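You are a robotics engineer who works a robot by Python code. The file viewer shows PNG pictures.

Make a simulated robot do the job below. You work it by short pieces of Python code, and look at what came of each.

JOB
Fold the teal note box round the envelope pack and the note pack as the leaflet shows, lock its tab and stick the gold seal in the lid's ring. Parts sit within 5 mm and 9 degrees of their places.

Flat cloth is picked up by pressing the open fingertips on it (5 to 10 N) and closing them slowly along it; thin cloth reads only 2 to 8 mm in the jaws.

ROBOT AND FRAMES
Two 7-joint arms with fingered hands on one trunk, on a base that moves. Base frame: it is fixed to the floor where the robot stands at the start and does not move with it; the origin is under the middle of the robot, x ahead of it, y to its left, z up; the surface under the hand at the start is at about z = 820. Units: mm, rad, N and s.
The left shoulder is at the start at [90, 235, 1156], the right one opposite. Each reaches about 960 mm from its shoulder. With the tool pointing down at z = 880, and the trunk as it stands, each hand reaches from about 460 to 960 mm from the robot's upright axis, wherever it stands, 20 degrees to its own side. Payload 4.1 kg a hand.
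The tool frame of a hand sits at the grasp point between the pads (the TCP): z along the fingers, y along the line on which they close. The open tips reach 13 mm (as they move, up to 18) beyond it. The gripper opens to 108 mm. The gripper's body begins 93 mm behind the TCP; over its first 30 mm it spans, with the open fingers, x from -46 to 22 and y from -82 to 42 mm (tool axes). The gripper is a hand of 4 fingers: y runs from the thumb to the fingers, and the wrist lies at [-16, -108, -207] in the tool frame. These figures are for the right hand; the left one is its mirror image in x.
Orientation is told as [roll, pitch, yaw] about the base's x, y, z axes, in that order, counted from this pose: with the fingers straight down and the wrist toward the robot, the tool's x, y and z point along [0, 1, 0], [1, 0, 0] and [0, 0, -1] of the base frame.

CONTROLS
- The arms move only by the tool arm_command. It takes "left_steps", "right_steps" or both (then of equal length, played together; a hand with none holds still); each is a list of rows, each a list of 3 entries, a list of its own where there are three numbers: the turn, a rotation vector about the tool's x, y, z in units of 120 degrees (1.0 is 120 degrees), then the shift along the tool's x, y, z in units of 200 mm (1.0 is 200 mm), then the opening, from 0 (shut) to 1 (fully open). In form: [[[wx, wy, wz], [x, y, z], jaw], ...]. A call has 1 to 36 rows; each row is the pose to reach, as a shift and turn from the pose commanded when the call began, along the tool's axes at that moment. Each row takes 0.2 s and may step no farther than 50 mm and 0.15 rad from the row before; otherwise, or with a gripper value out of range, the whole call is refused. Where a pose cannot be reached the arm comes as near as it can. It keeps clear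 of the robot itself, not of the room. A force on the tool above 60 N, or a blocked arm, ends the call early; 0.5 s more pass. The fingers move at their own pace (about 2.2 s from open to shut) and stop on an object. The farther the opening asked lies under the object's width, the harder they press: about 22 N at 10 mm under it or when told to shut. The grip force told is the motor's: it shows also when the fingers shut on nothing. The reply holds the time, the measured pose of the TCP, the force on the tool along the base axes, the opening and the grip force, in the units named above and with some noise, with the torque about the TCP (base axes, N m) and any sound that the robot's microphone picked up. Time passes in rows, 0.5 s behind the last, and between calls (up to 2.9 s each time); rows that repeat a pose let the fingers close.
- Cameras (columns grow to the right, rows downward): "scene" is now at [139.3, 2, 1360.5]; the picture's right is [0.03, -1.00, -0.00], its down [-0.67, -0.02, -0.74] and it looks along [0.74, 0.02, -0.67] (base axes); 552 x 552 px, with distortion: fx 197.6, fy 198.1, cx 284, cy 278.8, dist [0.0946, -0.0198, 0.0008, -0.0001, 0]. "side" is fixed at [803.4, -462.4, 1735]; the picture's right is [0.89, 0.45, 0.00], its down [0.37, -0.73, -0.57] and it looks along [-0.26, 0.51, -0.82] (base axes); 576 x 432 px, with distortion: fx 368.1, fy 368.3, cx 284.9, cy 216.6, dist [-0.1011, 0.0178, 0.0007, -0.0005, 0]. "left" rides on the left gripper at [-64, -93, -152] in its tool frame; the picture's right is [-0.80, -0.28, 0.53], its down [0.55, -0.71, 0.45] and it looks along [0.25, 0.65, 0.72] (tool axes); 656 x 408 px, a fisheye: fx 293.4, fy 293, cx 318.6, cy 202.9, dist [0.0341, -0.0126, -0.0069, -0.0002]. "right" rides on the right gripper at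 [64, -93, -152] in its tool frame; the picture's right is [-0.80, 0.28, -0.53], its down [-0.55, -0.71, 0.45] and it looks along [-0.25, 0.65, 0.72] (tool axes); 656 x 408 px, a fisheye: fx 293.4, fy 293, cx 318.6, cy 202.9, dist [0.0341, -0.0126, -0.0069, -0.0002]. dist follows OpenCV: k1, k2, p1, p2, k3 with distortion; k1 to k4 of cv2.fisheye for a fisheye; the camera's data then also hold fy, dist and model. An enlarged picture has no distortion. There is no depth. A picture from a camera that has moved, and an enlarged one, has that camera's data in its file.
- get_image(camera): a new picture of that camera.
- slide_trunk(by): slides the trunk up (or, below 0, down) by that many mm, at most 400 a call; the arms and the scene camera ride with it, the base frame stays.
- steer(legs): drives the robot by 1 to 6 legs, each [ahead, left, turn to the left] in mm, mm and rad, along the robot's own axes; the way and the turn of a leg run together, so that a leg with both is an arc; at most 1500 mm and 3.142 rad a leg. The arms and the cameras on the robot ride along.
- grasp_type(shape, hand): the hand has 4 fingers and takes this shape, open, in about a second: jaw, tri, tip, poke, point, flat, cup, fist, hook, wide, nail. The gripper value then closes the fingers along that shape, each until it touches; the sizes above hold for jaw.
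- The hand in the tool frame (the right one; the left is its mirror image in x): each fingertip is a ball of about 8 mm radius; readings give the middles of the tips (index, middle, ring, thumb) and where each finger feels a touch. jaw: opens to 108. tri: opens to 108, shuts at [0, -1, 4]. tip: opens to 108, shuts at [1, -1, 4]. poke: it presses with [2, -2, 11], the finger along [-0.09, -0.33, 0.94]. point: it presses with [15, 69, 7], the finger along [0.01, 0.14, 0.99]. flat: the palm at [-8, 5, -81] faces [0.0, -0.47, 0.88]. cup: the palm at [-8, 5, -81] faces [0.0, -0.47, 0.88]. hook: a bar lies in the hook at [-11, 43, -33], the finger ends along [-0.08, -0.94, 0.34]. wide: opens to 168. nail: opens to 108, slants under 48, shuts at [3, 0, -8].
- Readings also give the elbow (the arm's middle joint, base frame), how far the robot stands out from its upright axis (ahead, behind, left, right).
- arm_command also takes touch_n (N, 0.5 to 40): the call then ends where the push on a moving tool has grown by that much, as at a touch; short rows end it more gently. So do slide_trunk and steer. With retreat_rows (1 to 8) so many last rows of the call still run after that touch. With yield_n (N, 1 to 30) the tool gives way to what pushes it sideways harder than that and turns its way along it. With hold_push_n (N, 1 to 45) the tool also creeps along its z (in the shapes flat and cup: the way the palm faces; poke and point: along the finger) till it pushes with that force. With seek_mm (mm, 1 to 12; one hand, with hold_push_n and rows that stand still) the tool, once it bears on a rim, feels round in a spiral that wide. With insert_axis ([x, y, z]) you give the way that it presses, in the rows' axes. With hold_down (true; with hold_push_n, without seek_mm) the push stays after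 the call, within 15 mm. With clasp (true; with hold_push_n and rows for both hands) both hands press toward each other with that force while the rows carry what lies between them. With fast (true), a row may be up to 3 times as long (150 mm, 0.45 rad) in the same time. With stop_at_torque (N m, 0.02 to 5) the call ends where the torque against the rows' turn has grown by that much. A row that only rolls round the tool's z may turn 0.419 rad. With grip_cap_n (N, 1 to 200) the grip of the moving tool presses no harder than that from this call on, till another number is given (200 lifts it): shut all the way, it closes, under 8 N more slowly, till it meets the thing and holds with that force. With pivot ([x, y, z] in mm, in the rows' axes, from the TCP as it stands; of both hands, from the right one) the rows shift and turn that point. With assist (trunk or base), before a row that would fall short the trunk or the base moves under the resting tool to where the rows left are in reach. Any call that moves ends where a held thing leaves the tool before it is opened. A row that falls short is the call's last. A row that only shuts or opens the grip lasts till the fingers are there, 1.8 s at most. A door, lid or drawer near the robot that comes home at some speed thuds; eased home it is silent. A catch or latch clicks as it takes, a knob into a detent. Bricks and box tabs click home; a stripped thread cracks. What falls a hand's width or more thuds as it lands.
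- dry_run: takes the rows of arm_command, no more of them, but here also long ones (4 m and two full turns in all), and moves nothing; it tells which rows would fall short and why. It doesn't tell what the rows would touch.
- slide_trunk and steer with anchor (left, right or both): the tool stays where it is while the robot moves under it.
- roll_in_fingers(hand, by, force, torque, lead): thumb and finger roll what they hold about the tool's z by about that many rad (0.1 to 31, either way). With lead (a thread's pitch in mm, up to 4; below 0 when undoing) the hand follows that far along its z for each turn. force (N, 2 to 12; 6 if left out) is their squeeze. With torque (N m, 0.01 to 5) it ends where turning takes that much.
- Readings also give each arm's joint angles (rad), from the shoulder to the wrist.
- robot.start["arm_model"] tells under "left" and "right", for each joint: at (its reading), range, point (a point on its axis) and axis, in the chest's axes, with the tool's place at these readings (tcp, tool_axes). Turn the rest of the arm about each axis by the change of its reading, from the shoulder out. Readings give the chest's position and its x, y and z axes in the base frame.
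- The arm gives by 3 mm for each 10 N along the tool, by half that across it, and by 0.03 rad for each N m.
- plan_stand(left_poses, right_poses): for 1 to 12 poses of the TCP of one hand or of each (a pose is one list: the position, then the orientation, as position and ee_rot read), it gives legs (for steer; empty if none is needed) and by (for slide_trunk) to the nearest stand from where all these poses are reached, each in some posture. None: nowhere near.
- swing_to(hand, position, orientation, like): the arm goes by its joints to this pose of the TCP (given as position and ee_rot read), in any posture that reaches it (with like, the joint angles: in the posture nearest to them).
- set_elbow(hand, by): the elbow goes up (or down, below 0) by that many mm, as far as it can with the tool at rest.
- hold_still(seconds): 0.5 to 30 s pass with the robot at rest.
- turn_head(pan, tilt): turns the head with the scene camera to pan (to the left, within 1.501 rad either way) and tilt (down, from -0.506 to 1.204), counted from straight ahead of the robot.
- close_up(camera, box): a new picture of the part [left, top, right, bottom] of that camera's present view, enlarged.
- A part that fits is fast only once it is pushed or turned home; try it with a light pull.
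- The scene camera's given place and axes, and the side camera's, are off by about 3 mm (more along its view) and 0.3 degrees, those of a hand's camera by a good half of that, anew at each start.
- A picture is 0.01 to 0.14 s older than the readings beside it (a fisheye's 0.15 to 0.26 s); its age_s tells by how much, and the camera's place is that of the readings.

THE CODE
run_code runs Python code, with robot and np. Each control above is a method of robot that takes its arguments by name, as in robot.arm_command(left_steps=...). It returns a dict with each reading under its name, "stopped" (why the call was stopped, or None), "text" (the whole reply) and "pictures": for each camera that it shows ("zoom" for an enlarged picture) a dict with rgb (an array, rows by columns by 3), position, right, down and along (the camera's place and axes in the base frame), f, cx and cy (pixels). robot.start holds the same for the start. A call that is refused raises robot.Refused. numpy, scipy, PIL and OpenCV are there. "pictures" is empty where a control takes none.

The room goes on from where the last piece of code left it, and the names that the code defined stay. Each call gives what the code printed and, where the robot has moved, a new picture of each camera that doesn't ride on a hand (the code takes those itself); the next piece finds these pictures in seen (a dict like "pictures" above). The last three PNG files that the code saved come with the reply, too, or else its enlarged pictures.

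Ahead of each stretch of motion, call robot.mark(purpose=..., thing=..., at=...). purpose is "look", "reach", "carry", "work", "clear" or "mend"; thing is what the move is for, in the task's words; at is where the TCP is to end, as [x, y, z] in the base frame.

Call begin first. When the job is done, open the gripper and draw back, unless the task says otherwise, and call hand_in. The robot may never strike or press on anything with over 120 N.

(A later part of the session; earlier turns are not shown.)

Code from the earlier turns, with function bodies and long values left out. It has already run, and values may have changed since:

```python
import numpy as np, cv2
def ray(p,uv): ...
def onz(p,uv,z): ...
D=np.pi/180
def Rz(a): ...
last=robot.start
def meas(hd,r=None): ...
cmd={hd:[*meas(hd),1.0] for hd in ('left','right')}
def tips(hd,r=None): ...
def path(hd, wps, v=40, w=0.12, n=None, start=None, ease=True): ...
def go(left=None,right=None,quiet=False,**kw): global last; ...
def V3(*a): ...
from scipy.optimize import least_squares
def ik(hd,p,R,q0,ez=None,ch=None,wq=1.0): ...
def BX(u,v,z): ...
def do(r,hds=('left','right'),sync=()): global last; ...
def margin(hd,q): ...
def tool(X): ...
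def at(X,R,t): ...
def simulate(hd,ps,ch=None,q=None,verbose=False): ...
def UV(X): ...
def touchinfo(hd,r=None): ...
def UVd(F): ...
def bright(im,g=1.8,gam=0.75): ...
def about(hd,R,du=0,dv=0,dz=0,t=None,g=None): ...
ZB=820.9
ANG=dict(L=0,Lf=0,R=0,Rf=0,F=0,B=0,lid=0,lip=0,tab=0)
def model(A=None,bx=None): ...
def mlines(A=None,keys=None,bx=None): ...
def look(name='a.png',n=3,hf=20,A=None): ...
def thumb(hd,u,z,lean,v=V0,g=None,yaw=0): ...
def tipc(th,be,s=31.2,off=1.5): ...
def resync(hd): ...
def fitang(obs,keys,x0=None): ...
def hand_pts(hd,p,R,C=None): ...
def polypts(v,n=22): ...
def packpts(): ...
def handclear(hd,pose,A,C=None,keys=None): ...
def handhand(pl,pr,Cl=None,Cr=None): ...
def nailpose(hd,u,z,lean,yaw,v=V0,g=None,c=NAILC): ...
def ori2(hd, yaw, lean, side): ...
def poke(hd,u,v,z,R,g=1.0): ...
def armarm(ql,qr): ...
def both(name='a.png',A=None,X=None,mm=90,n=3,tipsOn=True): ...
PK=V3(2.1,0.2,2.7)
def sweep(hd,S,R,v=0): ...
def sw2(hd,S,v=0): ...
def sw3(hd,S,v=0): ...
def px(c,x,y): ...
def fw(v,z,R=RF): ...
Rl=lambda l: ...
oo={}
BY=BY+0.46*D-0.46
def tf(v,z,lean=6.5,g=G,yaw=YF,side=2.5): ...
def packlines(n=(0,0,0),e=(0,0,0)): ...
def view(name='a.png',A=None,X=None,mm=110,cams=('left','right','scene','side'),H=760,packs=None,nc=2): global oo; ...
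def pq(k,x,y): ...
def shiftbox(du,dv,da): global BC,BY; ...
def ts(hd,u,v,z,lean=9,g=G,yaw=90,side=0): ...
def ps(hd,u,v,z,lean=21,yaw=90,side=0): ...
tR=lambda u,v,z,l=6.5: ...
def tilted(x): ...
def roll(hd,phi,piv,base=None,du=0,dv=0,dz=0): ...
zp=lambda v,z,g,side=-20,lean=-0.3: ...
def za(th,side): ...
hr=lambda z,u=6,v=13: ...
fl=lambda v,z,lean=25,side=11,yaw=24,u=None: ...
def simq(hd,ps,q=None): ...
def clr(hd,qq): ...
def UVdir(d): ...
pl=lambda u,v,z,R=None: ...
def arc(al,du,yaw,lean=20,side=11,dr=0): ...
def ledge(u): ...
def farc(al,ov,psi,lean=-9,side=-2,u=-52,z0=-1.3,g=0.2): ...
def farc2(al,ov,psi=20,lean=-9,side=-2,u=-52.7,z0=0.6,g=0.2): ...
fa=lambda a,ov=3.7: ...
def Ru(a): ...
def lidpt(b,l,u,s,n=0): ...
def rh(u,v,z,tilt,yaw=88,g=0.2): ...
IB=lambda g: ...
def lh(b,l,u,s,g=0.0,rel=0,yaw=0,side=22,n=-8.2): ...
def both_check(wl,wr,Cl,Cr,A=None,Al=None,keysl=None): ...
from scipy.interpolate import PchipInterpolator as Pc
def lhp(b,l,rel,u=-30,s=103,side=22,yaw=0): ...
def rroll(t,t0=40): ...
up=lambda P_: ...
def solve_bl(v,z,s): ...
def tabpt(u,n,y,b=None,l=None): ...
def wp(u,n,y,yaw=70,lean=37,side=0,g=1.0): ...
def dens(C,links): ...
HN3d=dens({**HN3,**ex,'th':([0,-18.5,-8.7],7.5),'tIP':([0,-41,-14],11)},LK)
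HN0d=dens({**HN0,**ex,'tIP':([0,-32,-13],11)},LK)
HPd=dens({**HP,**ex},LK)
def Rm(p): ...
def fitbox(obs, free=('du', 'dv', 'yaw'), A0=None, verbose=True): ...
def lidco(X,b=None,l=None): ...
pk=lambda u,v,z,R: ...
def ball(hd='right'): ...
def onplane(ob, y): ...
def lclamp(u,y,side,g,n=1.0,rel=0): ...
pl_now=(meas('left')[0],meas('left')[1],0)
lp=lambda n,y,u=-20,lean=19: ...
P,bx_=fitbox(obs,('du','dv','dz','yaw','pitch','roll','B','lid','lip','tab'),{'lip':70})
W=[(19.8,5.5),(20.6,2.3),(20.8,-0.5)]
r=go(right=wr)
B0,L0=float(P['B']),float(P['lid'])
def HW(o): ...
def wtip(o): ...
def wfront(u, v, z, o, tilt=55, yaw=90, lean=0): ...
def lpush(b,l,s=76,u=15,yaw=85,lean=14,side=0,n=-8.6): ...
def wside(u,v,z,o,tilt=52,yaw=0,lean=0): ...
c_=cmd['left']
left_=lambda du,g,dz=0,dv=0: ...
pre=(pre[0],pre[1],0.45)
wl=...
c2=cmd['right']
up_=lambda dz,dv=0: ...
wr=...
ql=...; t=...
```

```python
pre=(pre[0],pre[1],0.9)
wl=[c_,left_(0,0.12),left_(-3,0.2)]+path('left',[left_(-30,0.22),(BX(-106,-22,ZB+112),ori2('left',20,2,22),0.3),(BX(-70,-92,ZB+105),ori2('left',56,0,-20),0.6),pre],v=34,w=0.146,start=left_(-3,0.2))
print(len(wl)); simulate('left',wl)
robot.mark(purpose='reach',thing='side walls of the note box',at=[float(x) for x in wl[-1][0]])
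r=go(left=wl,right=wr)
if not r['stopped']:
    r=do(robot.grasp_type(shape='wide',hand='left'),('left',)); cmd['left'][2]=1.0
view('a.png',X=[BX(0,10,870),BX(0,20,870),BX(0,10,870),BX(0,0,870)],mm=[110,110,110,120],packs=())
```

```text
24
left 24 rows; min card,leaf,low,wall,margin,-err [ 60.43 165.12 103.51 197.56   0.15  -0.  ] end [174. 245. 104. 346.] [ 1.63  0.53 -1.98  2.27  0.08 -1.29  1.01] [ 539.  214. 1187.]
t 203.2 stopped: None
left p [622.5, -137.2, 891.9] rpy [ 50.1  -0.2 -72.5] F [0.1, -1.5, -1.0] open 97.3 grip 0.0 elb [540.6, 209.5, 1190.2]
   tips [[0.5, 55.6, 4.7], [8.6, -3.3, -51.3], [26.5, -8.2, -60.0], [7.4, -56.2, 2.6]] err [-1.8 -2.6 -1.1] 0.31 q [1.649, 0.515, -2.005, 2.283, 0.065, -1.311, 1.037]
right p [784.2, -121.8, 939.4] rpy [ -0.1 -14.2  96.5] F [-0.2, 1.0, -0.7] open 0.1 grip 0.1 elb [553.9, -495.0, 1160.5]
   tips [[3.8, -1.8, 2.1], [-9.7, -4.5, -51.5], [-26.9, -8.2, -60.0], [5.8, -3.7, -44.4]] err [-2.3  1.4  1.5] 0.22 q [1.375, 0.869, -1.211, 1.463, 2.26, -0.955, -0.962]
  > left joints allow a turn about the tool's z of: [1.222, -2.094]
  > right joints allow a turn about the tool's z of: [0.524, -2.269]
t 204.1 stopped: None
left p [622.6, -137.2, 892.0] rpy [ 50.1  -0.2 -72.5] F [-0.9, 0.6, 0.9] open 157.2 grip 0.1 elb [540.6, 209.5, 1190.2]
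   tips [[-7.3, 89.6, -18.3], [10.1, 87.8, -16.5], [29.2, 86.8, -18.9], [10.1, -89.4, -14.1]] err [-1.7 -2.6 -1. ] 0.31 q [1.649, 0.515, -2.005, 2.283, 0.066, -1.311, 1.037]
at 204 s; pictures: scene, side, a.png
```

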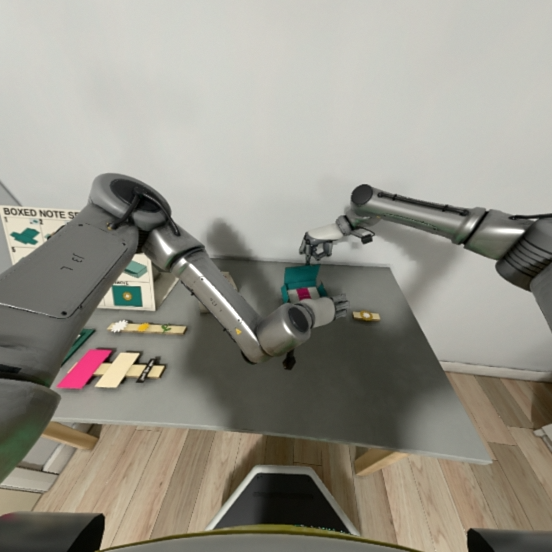

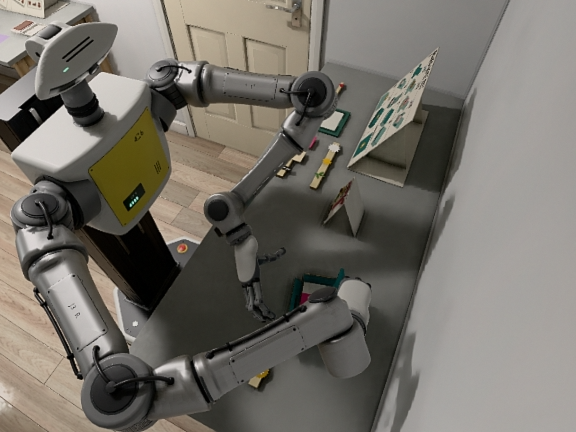

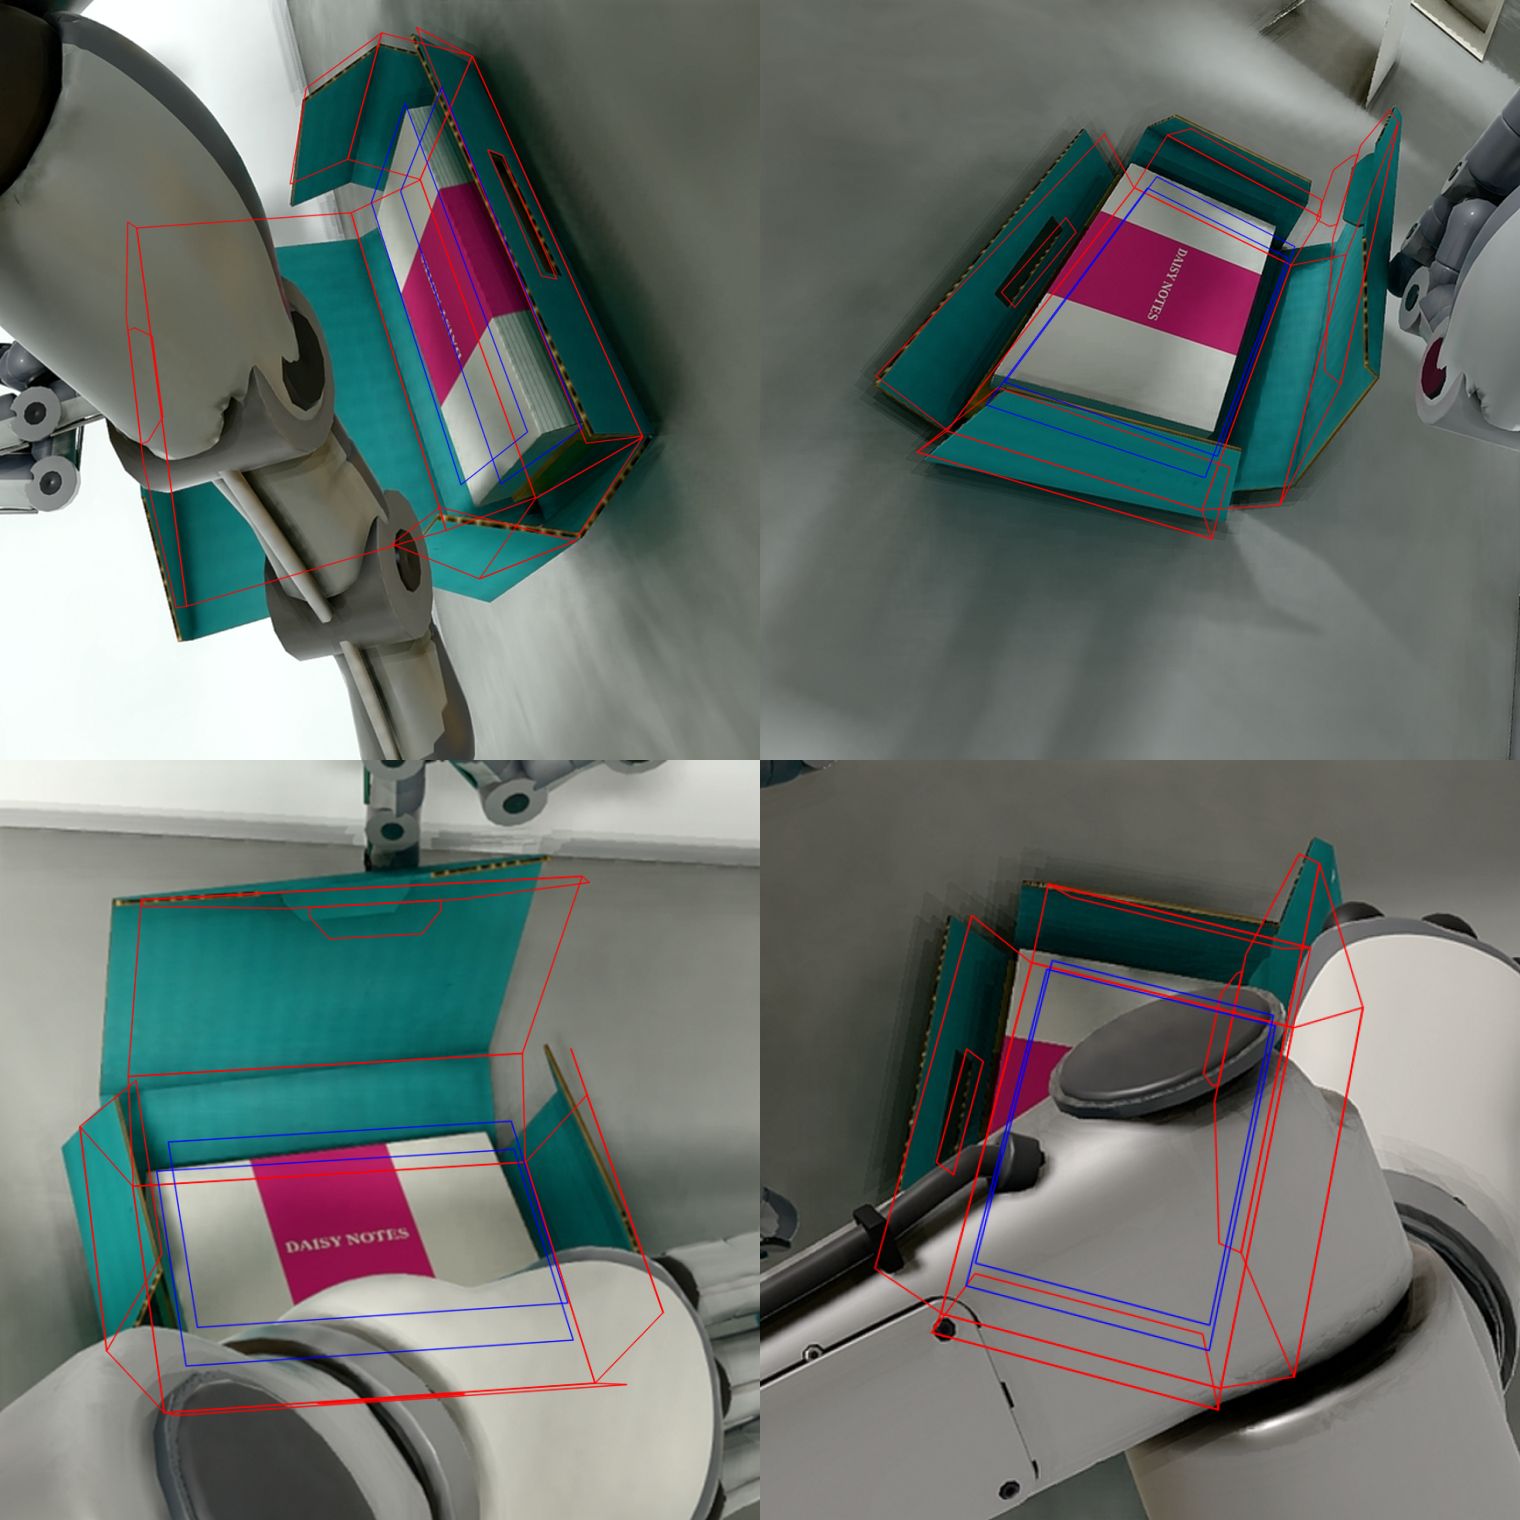

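```python
def O(d): return [((k,i),pq(t,x,y)) for t,L in d.items() for k,i,x,y in L]
obs=O({'a':[('Rf',2,292,206),('Rf',1,303,100),('Rf',0,380,46),('Rf',3,353,183),('F',2,413,36),('F',1,590,435),('base',0,656,436),('Lf',0,581,537),('Lf',1,441,517),('Lf',3,490,601),('lip',1,179,641),('B',2,358,240)],
'b':[('F',1,1083,130),('F',2,877,383),('Rf',0,925,459),('Rf',3,1225,521),('Rf',2,1240,448),('Rf',1,1000,388),('Lf',1,1172,116),('Lf',2,1310,181),('lip',1,1394,108),('lip',4,1366,368),('B',2,1288,487)],
'c':[('lip',1,113,903),('lip',4,550,857),('B',1,101,1094),('B',2,489,1058),('Lf',2,117,1097),('Lf',3,62,1147),('Lf',1,162,1272),('Rf',2,546,1046),('tab',2,298,920),('tab',3,387,914),('lip',2,257,894),('lip',3,431,875)],
'd':[('Lf',1,1023,882),('Lf',2,1275,921),('F',1,949,916),('lip',1,1312,839)]})
P,bx_=fitbox(obs,('du','dv','yaw','B','lid','lip','tab','F','R','Rf','L','Lf'))
M=model({k:P[k] for k in ANG},bx_)
def camoff(obs,M):
    for key in oo:
        A_=np.zeros((3,3)); b_=np.zeros(3); n=0
        for (k,i),(z,uv) in obs:
            if z is oo[key]:
                d=ray(z,uv)[0]; Pm=np.eye(3)-np.outer(d,d); A_+=Pm; b_+=-Pm@(M[k][i]-z['position']); n+=1
        if n: print(key,n,'seen minus model',UVdir(np.linalg.solve(A_+0.3*np.eye(3),b_)).round(1))
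shiftbox(P['du'],P['dv'],P['yaw']); ANG.update({k:round(float(P[k]),1) for k in ANG}); B0,L0=ANG['B'],ANG['lid']
camoff(obs,M)
for k,x,y in (('b',1133,165),('b',1275,223),('b',1233,413),('b',994,375),('c',151,1172),('c',486,1132),('d',1019,949)):
    z,uv=pq(k,x,y); print(k,UV(onz(z,uv,847.3))[0][:2],end=' ')
view('b.png',X=[BX(0,10,870),BX(0,20,870),BX(0,10,870),BX(0,0,870)],mm=[110,110,110,120],packs=(),H=600)
```

```text
{'du': -4.1, 'dv': -3.3, 'yaw': 4.5, 'B': 47.7, 'lid': 53.6, 'lip': 51.6, 'tab': 103.8, 'F': 50.9, 'R': 61.8, 'Rf': 49.3, 'L': 62.1, 'Lf': 55.4} [1.9 2.  2.1 2.2 2.1 1.3 1.2 1.3 1.9 0.9 1.3 2.2 2.2 1.1 2.1 2.  0.9 2.1 1.7 0.5 1.5 1.5 2.7 0.8 0.2 0.6 2.4 0.3 0.1 0.4 0.3 0.3 1.1 1.1 1.1 7.9 4.9 1.2 0.9]
[ 718.81 -117.68  820.86] 16.18
a 12 seen minus model [-1.   1.4  0.5]
b 11 seen minus model [ 1.3 -0.8 -0.4]
c 12 seen minus model [-0.1 -0.3  0. ]
d 4 seen minus model [ 1.  -0.7  1.3]
b [-51.6 -40.9] b [-54.3  30.8] b [43.5 37.1] b [ 52.7 -41.7] c [-52.5  32. ] c [50.8 32.2] d [-52.9 -41. ]
at 204 s; pictures: b.png
```

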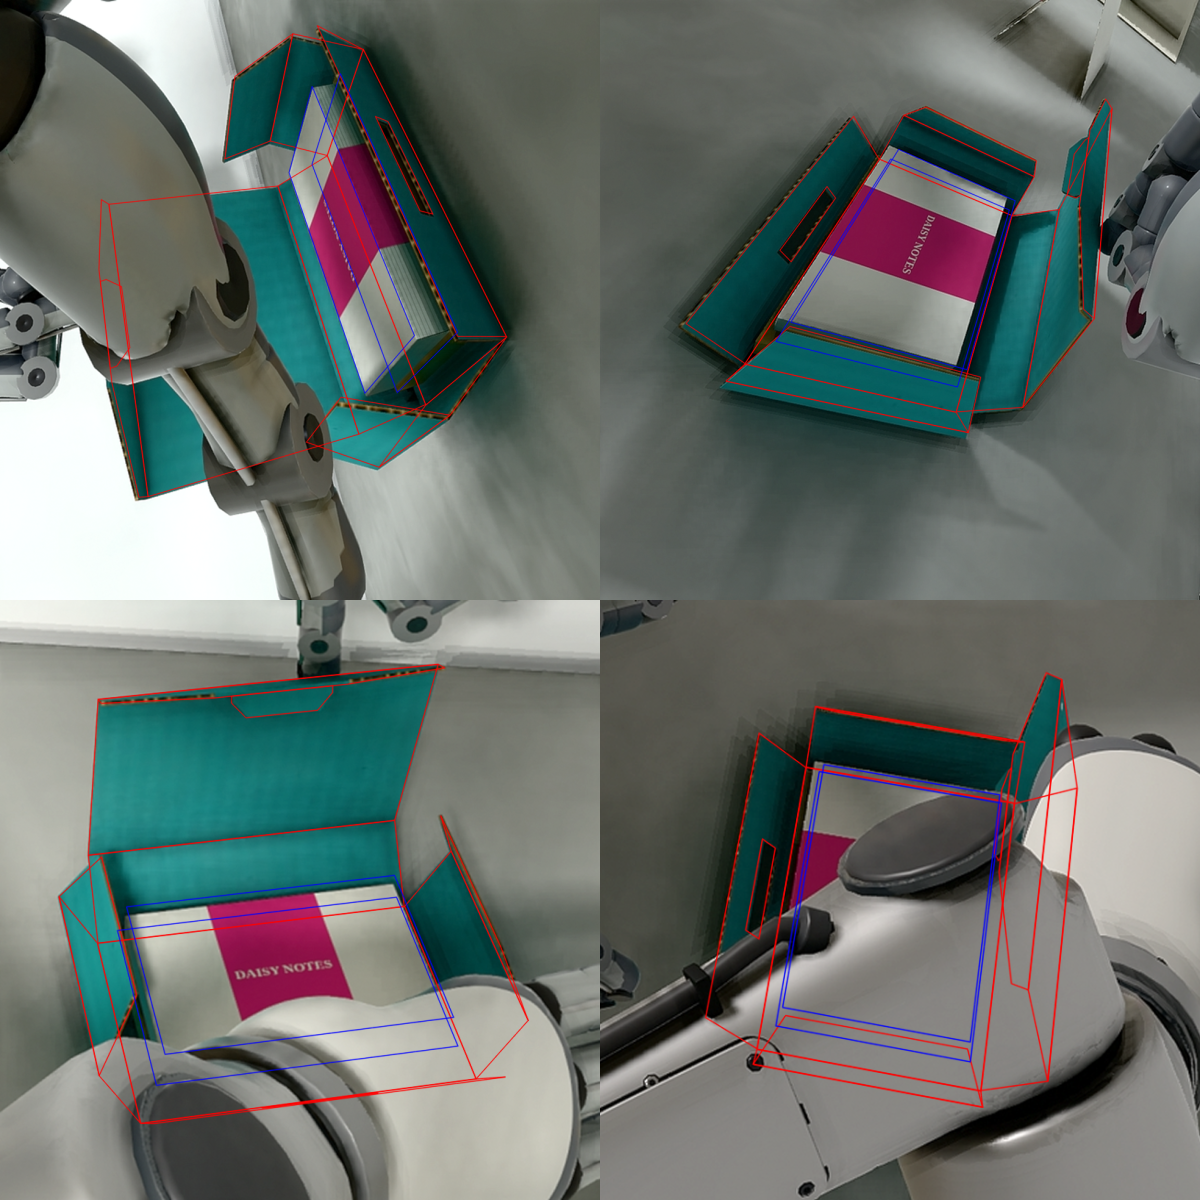

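```python
view('a.png',X=[BX(-50,-30,835),BX(45,-10,835),BX(-50,0,835),BX(-45,-30,835)],mm=[35,55,55,35],packs=((-0.7,-4.5,0),(0,0,0)),H=760)
```

```text
at 204 s; pictures: a.png
```

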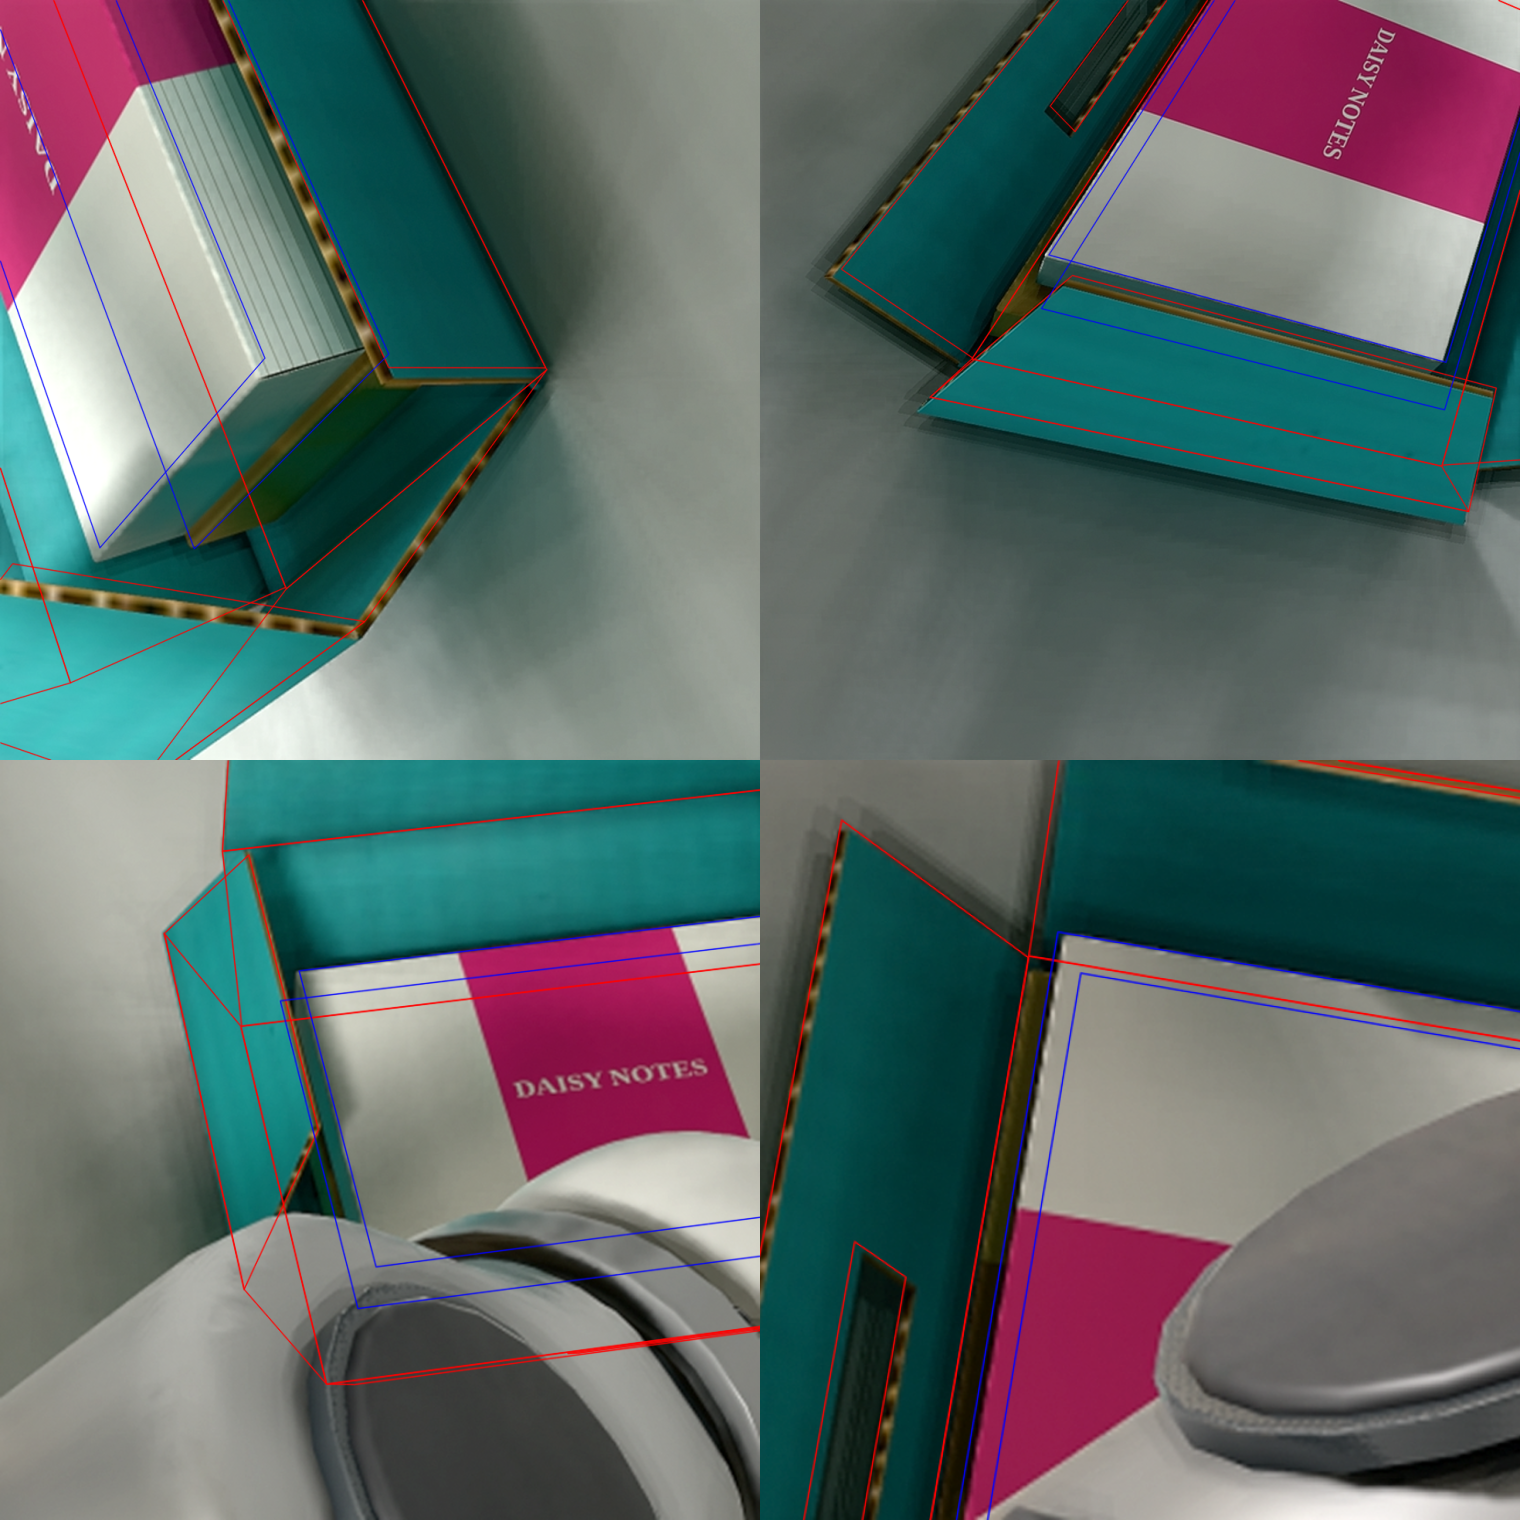

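```python
Xt=model()['tab'].mean(0)
view('a.png',X=[Xt,Xt,Xt,BX(0,-55,832)],mm=[24,26,26,30],cams=('right','scene','left','left'),H=760)
```

```text
at 204 s; pictures: a.png
```

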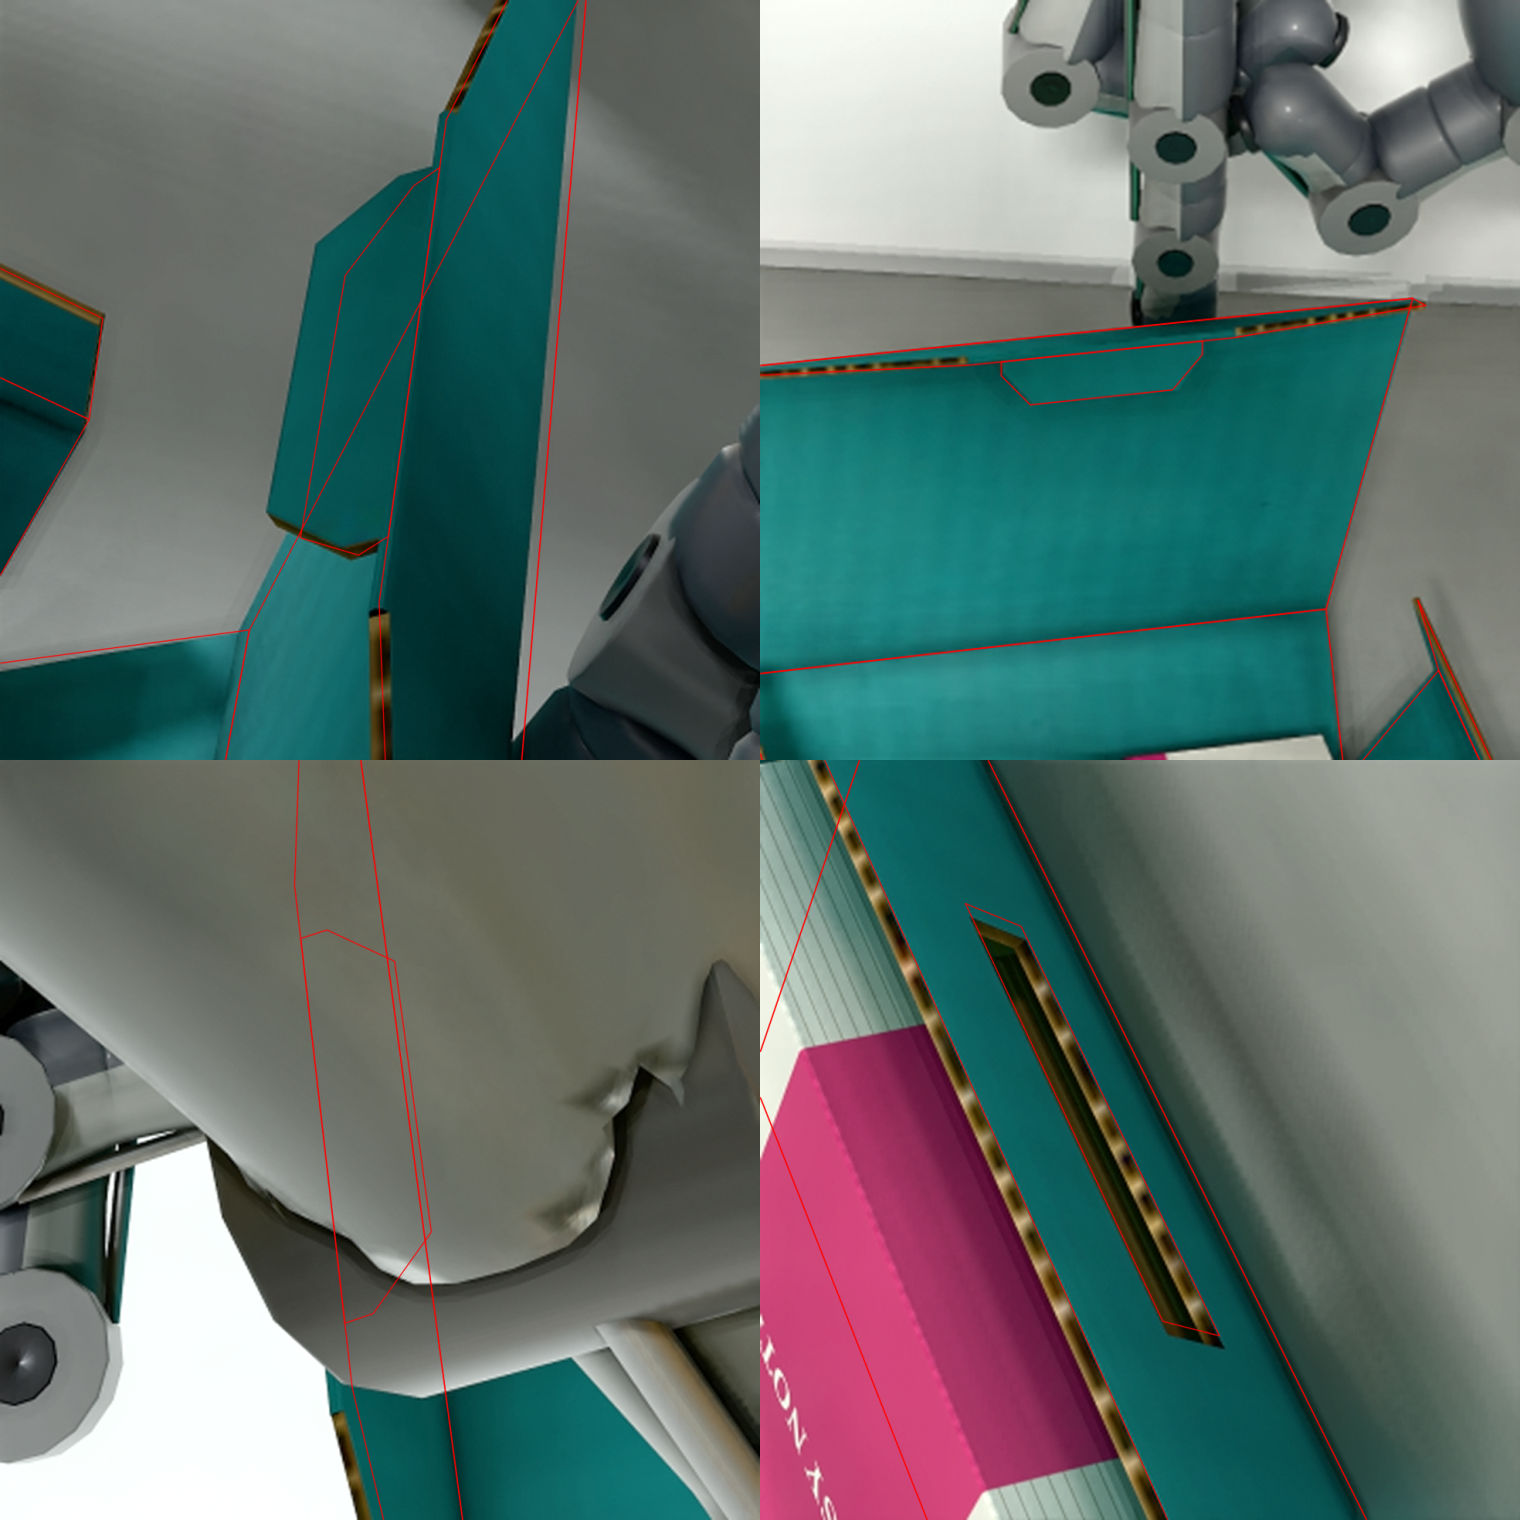

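```python
def tabres(x):
    th,L,o1,o2,o3=x; a=(ANG['B']+ANG['lid']+ANG['lip']); M=model(); c0=(M['tab'][0]+M['tab'][5])/2
    U=Rz(BY)@V3(0,-1,0); Vv=Rz(BY)@V3(1,0,0); dirv=lambda t: Vv*np.cos(t*D)+V3(0,0,1)*np.sin(t*D)
    d=dirv(a+th); nin=dirv(a+th+90); dl=dirv(a); nl=dirv(a+90)
    pts=[('a',316,245,c0-12.8*U+L*d-0.75*nin),('a',268,514,c0+12.8*U+L*d-0.75*nin),('a',274,525,c0+12.8*U+L*d+0.75*nin),('a',351,545,c0+18*U+2.7*d-0.75*nin),('a',353,558,c0+18*U+2.7*d+0.75*nin),
         ('a',370,611,c0+23.5*U+0.75*nl),('a',390,613,c0+23.5*U-0.75*nl),('a',439,115,c0-23.5*U+0.75*nl),('b',1031,406,c0-12.8*U+L*d-0.75*nin),('b',1176,390,c0+12.8*U+L*d-0.75*nin),('b',966,360,c0-23.5*U),('b',1236,332,c0+23.5*U)]
    out=[]
    for k,x_,y_,X in pts:
        z,uv=pq(k,x_,y_); dd=ray(z,uv)[0]; e=X+(V3(o1,o2,o3) if k=='a' else 0)-z['position']; out+=list(e-dd*(dd@e))
    return out+[0.05*o1,0.05*o2,0.05*o3]
s=least_squares(tabres,[90,9,0,0,0]); print(s.x.round(1),np.linalg.norm(np.reshape(s.fun,(-1,3)),axis=1).round(1))
```

```text
[87.5  8.6 -0.5 -4.3  3.5] [0.3 0.2 0.5 0.5 0.3 0.3 0.3 0.1 0.6 0.5 1.  1.1 0.3]
at 204 s; pictures: none, as the robot has not moved
```

```python
ANG['tab']=87.5
print('right ball (u,n,y)',lidco(ball()))
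wl=path('left',[wfront(-4,-52,72,168,tilt=53,yaw=89),wfront(-3,-31,50,168),wfront(-3,-29,30,168)],v=22,w=0.1)
os_=[160,150,141,137]
wl+=[wfront(-3,-29,30,o) for o in os_]
pr_now=(meas('right')[0],meas('right')[1],1)
qq=np.array(last['left_joint angles']); qr0=np.array(last['right_joint angles'])
for P_ in wl:
    qq,e,J=ik('left',P_[0],P_[1],qq); o=min(P_[2]*168,160)
    print(round(o),round(handhand(P_,pr_now,HW(o),HPd)),armarm(qq,qr0)[0],clr('left',qq),handclear('left',P_,{},HW(o)))
K=np.array([[0,47.7,53.6,84,-19],[1,47.7,53.6,82,-13],[2,49,54.5,79,-8.6],[4,56,59,75,-8.6],[7,69,66.5,71,-8.6],[9,76,70.7,70,-8.6],[10,78,72,70,-8.6]])
f=Pc(K[:,0],K[:,1:]); BL=[f(i) for i in range(1,11)]
wr=[lpush(x[0],x[1],s=x[2],n=x[3],u=16,yaw=81) for x in BL]
qr=qr0
for x,P_ in zip(BL,wr):
    qr,e,J=ik('right',P_[0],P_[1],qr)
    print(x.round(),round(handhand(wl[-1],P_,HW(137),HPd)),armarm(qq,qr)[0],clr('right',qr),round(float(margin('right',qr)),2),handclear('right',P_,{'B':x[0],'lid':x[1]},{k:v for k,v in HPd.items() if k[0]!='i'},keys=('lid','lip')).split('|')[0],handclear('left',wl[-1],{'B':x[0],'lid':x[1]},HW(137),keys=('lid','lip','tab')).split('|')[0])
```

```text
right ball (u,n,y) [ 21.1  -9.2 -21.7]
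160 121 172 (173, 101, 337) i1 50.4 | pack i1 72.6 | low 64.8
160 105 156 (162, 92, 317) m1 33.7 | pack i1 55.7 | low 58.9
160 94 144 (150, 80, 301) m1 18.1 | pack i1 40.9 | low 49.8
160 90 138 (134, 62, 285) i1 4.0 | pack i1 28.4 | low 35.6
160 97 144 (123, 41, 280) i0.9 -4.5 | pack i0.81 19.8 | low 16.7
160 103 150 (120, 32, 280) m0.81 -4.7 | pack i0.81 17.5 | low 7.1
160 104 150 (121, 34, 282) m0.81 -4.3 | pack i0.81 19.6 | low 9.0
150 103 151 (123, 36, 285) m0.81 -7.0 | pack i0.9 15.7 | low 9.0
141 103 152 (125, 37, 287) m1 -6.5 | pack i1 12.1 | low 9.0
137 102 153 (125, 38, 288) r0.81 -7.2 | pack i1 10.1 | low 9.0
[ 48.  54.  82. -13.] 103 152 (281, 174, 52) 0.6 tIP 8.1  r1 76.0 
[49. 54. 79. -9.] 95 145 (280, 170, 59) 0.61 tIP 3.5  r1 74.0 
[52. 56. 77. -9.] 88 137 (279, 168, 66) 0.61 tIP 3.8  r1 69.1 
[56. 59. 75. -9.] 79 128 (279, 166, 76) 0.61 tIP 5.4  r1 62.1 
[60. 61. 73. -9.] 71 119 (278, 162, 85) 0.62 tIP 7.6  r1 54.3 
[65. 64. 72. -9.] 61 110 (277, 158, 94) 0.63 tIP 10.2  r0.53 42.0 
[69. 66. 71. -9.] 52 101 (277, 154, 102) 0.64 tIP 12.7  r0.53 29.4 
[73. 69. 70. -9.] 43 93 (276, 149, 109) 0.64 tIP 14.8  r0.53 18.1 
[76. 71. 70. -9.] 36 86 (276, 145, 115) 0.65 tIP 16.4  r0.53 9.3 
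[78. 72. 70. -9.] 32 82 (275, 142, 118) 0.65 tIP 17.3  r0.53 4.3
at 204 s; pictures: none, as the robot has not moved
```

```python
wl[6:]=[wfront(-3,-29,30,o) for o in (158,148,140,136,136)]
robot.mark(purpose='work',thing='side walls and dust flaps of the note box',at=[float(x) for x in wl[-1][0]])
r=go(left=wl); print(UV(tips('left'))-[0,0,ZB]); touchinfo('left')
view('a.png',A={'L':79,'R':79},X=[BX(0,10,860),BX(0,0,860),BX(0,10,870),BX(0,0,870)],mm=[110,110,110,120],packs=((-0.7,-4.5,0),(0,-5,0)))
```

```text
t 207.0 stopped: None
left p [685.2, -126.1, 841.9] rpy [ 55.   -0.1 -74. ] F [-1.0, 0.6, 2.1] open 143.0 grip 4.8 elb [536.6, 221.7, 1148.4]
   tips [[-7.7, 78.7, -7.1], [10.1, 80.1, -7.3], [28.4, 76.7, -9.0], [9.4, -80.0, -5.9]] err [-3.  -2.7 -0.1] 0.23 q [1.541, 0.51, -2.059, 2.042, -0.106, -1.161, 1.002]
  > left_touch: [-, -, -, [7.0, -71.7, -6.4]]
  > left joints allow a turn about the tool's z of: [1.047, -2.443]
[[ 77.4 -45.1  18.9]
 [ 78.8 -35.1  33.6]
 [ 75.4 -26.   49.6]
 [-81.3 -33.8  31.9]]
left tips uv [[77.4, -45.1, 839.8], [-81.3, -33.8, 852.8]] touch [None, None, None, [7.0, -71.7, -6.4]] F(u,v,z) [-0.85 -0.79  2.1 ]
at 207 s; pictures: scene, side, a.png
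```

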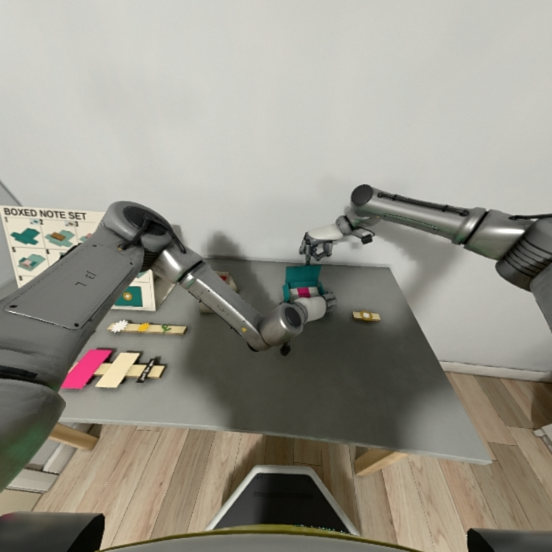

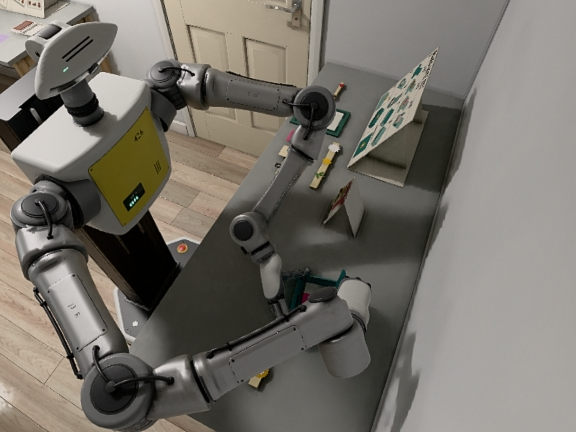

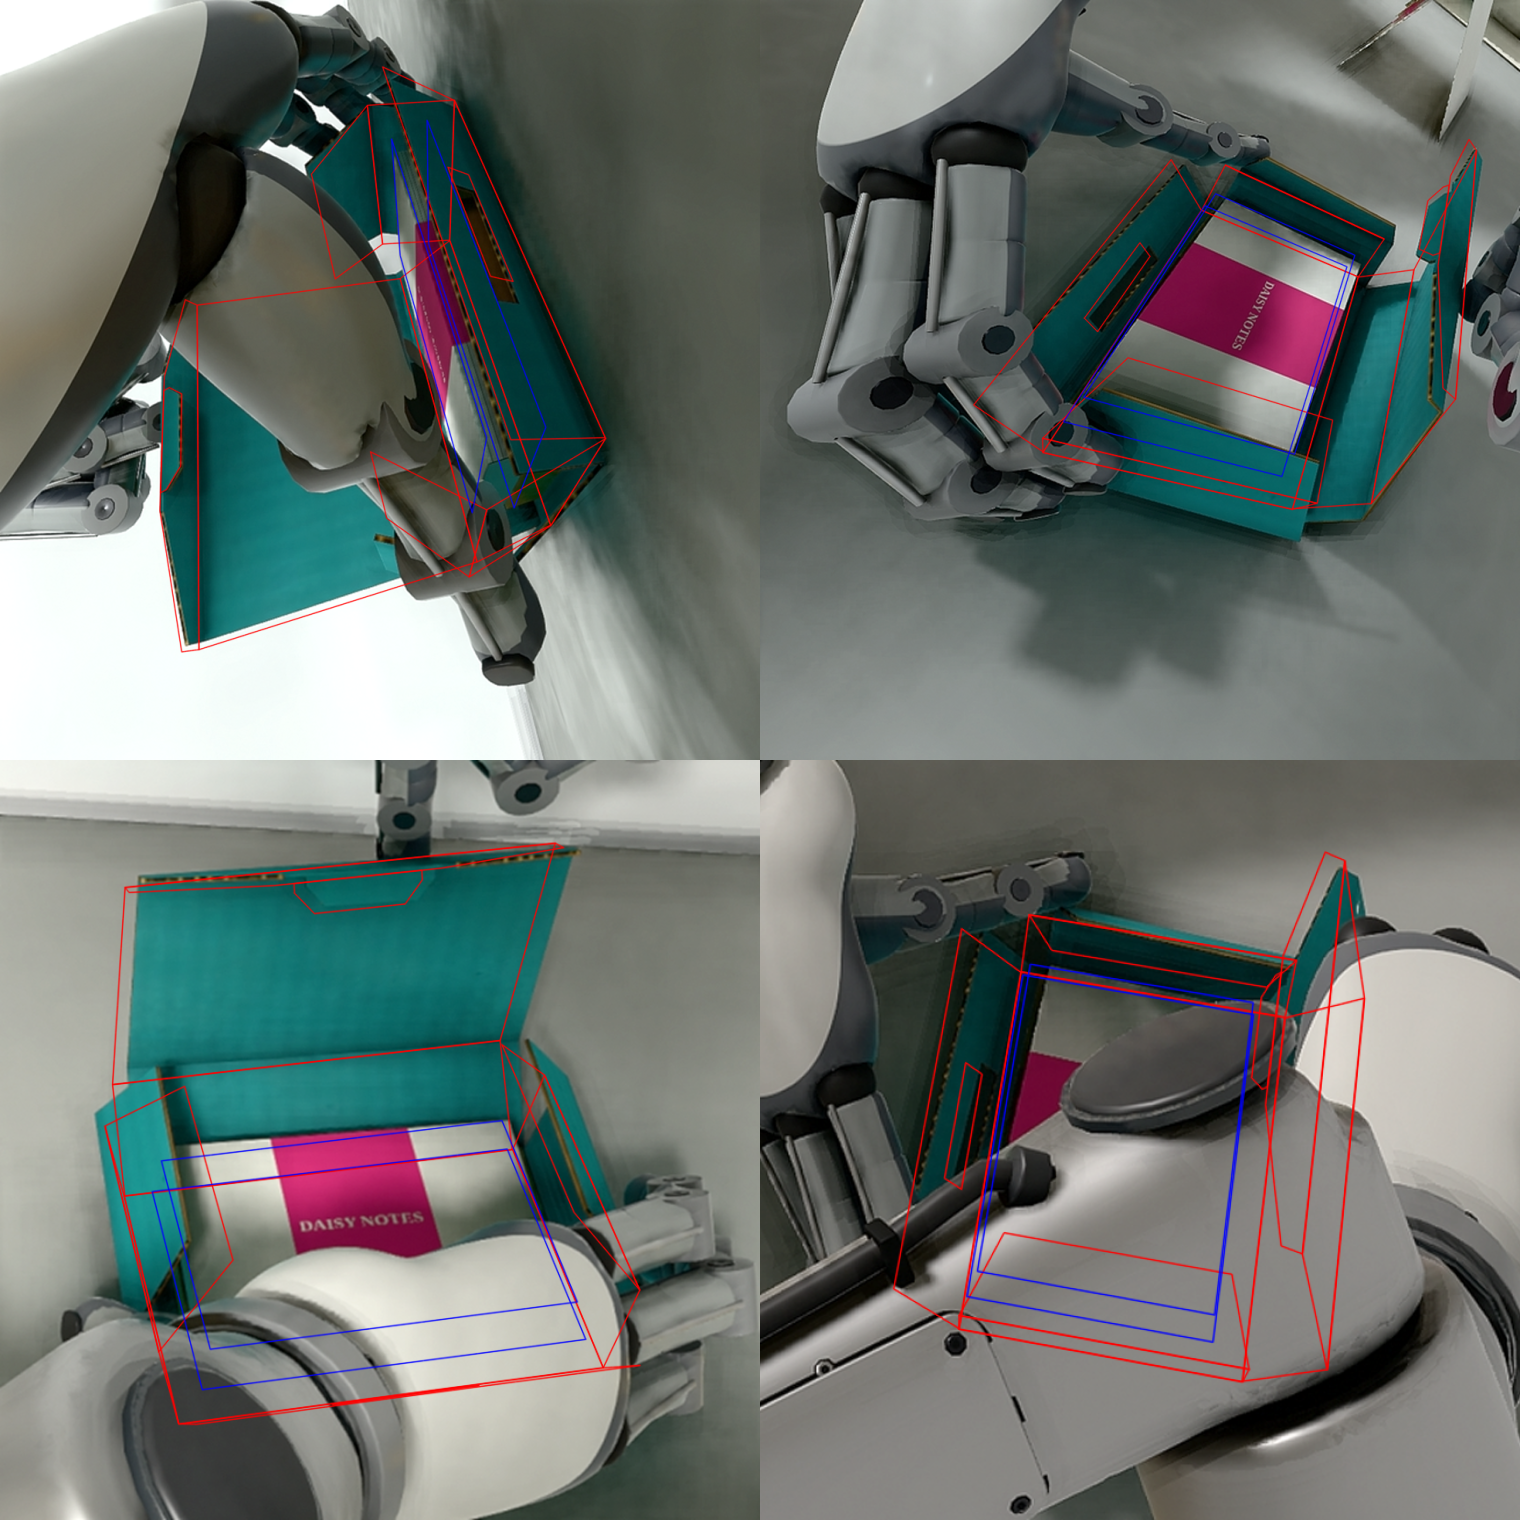

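```python
obs=O({'a':[('F',1,515,473),('base',0,607,462),('lip',1,189,645),('Rf',1,306,163),('Lf',1,374,537)],
'b':[('F',1,1184,165),('Rf',3,1300,541),('Rf',2,1319,458),('Lf',2,1394,228),('Lf',1,1268,160),('lip',1,1476,148),('lip',4,1432,394),('B',2,1366,519)],
'c':[('lip',1,139,880),('lip',4,580,852),('B',1,127,1070),('B',2,521,1037),('Lf',2,159,1069),('Lf',3,96,1113),('Lf',1,188,1241),('Rf',2,528,1040),('Rf',3,567,1074),('Rf',1,588,1212),('lip',2,283,875),('lip',3,457,866)],
'd':[('lip',1,1342,868),('F',1,976,934)]})
P,bx_=fitbox(obs,('du','dv','yaw','B','lid','F','R','Rf','L','Lf'))
M=model({k:P[k] for k in ANG},bx_)
shiftbox(P['du'],P['dv'],P['yaw']); ANG.update({k:round(float(P[k]),1) for k in ANG}); B0,L0=ANG['B'],ANG['lid']
print(UV(M['Lf'][1:3])-[0,0,ZB],UV(M['Rf'][1:3])-[0,0,ZB]); print(UV(tips('left'))-[0,0,ZB]); print(lidco(ball()))
print(last['text'])
```

```text
{'du': 1.6, 'dv': 3.3, 'yaw': -3.4, 'B': 49.0, 'lid': 53.1, 'F': 47.9, 'R': 70.0, 'Rf': 55.6, 'L': 68.3, 'Lf': 53.3} [2.7 2.5 2.7 1.5 5.  0.9 3.3 3.8 0.8 0.4 0.7 1.1 0.5 0.4 0.4 0.9 1.3 1.5 0.2 0.8 1.4 2.  1.2 0.9 1.1 0.9 2.8]
[ 722.41 -118.26  820.86] 12.73
[[-57.8 -34.6  56.6]
 [-57.8  34.6  56.6]] [[ 55.1 -34.6  55.7]
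 [ 55.1  34.6  55.7]]
[[ 78.6 -43.8  18.9]
 [ 79.4 -33.7  33.6]
 [ 75.5 -24.8  49.6]
 [-80.5 -42.   31.9]]
[ 15.8  -8.5 -21.5]
time_s: 207.0
left_position: [685.2, -126.1, 841.9]
left_ee_rot: [0.96, -0.002, -1.292]
left_ft_force: [-1.0, 0.6, 2.1]
left_torque: [0.14, 0.04, 0.05]
left_opening: 143.0
left_grip_force: 4.8
left_shape: wide
left_fingertips: [[-7.7, 78.7, -7.1], [10.1, 80.1, -7.3], [28.4, 76.7, -9.0], [9.4, -80.0, -5.9]]
left_touch: [-, -, -, [7.0, -71.7, -6.4]]
left_joint angles: [1.541, 0.51, -2.059, 2.042, -0.106, -1.161, 1.002]
left_elbow: [536.6, 221.7, 1148.4]
right_position: [783.8, -121.7, 939.6]
right_ee_rot: [-0.001, -0.247, 1.685]
right_ft_force: [0.2, 0.7, 0.0]
right_torque: [-0.02, 0.0, -0.02]
right_opening: 0.1
right_grip_force: 0.1
right_shape: poke
right_fingertips: [[3.4, 0.0, 3.5], [-9.7, -4.5, -51.5], [-26.9, -8.2, -60.0], [5.8, -3.7, -44.4]]
right_joint angles: [1.375, 0.869, -1.211, 1.463, 2.26, -0.955, -0.962]
right_elbow: [549.3, -496.6, 1158.3]
left joints allow a turn about the tool's z of: [1.047, -2.443]
trunk travel left (down, up): [-646.0, 294.0]
robot x, y, heading: [90.9, -114.4, 0.082]
stands out: [758.0, 289.0, 365.0, 496.0]
chest position: [100.0, -110.0, 1139.9]
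chest axes: [[0.9963, 0.0853, -0.0044], [-0.0853, 0.9964, 0.0006], [0.0044, -0.0003, 1.0]]
head pan, tilt: [0.031, 0.73]
at 207 s; pictures: none, as the robot has not moved
```

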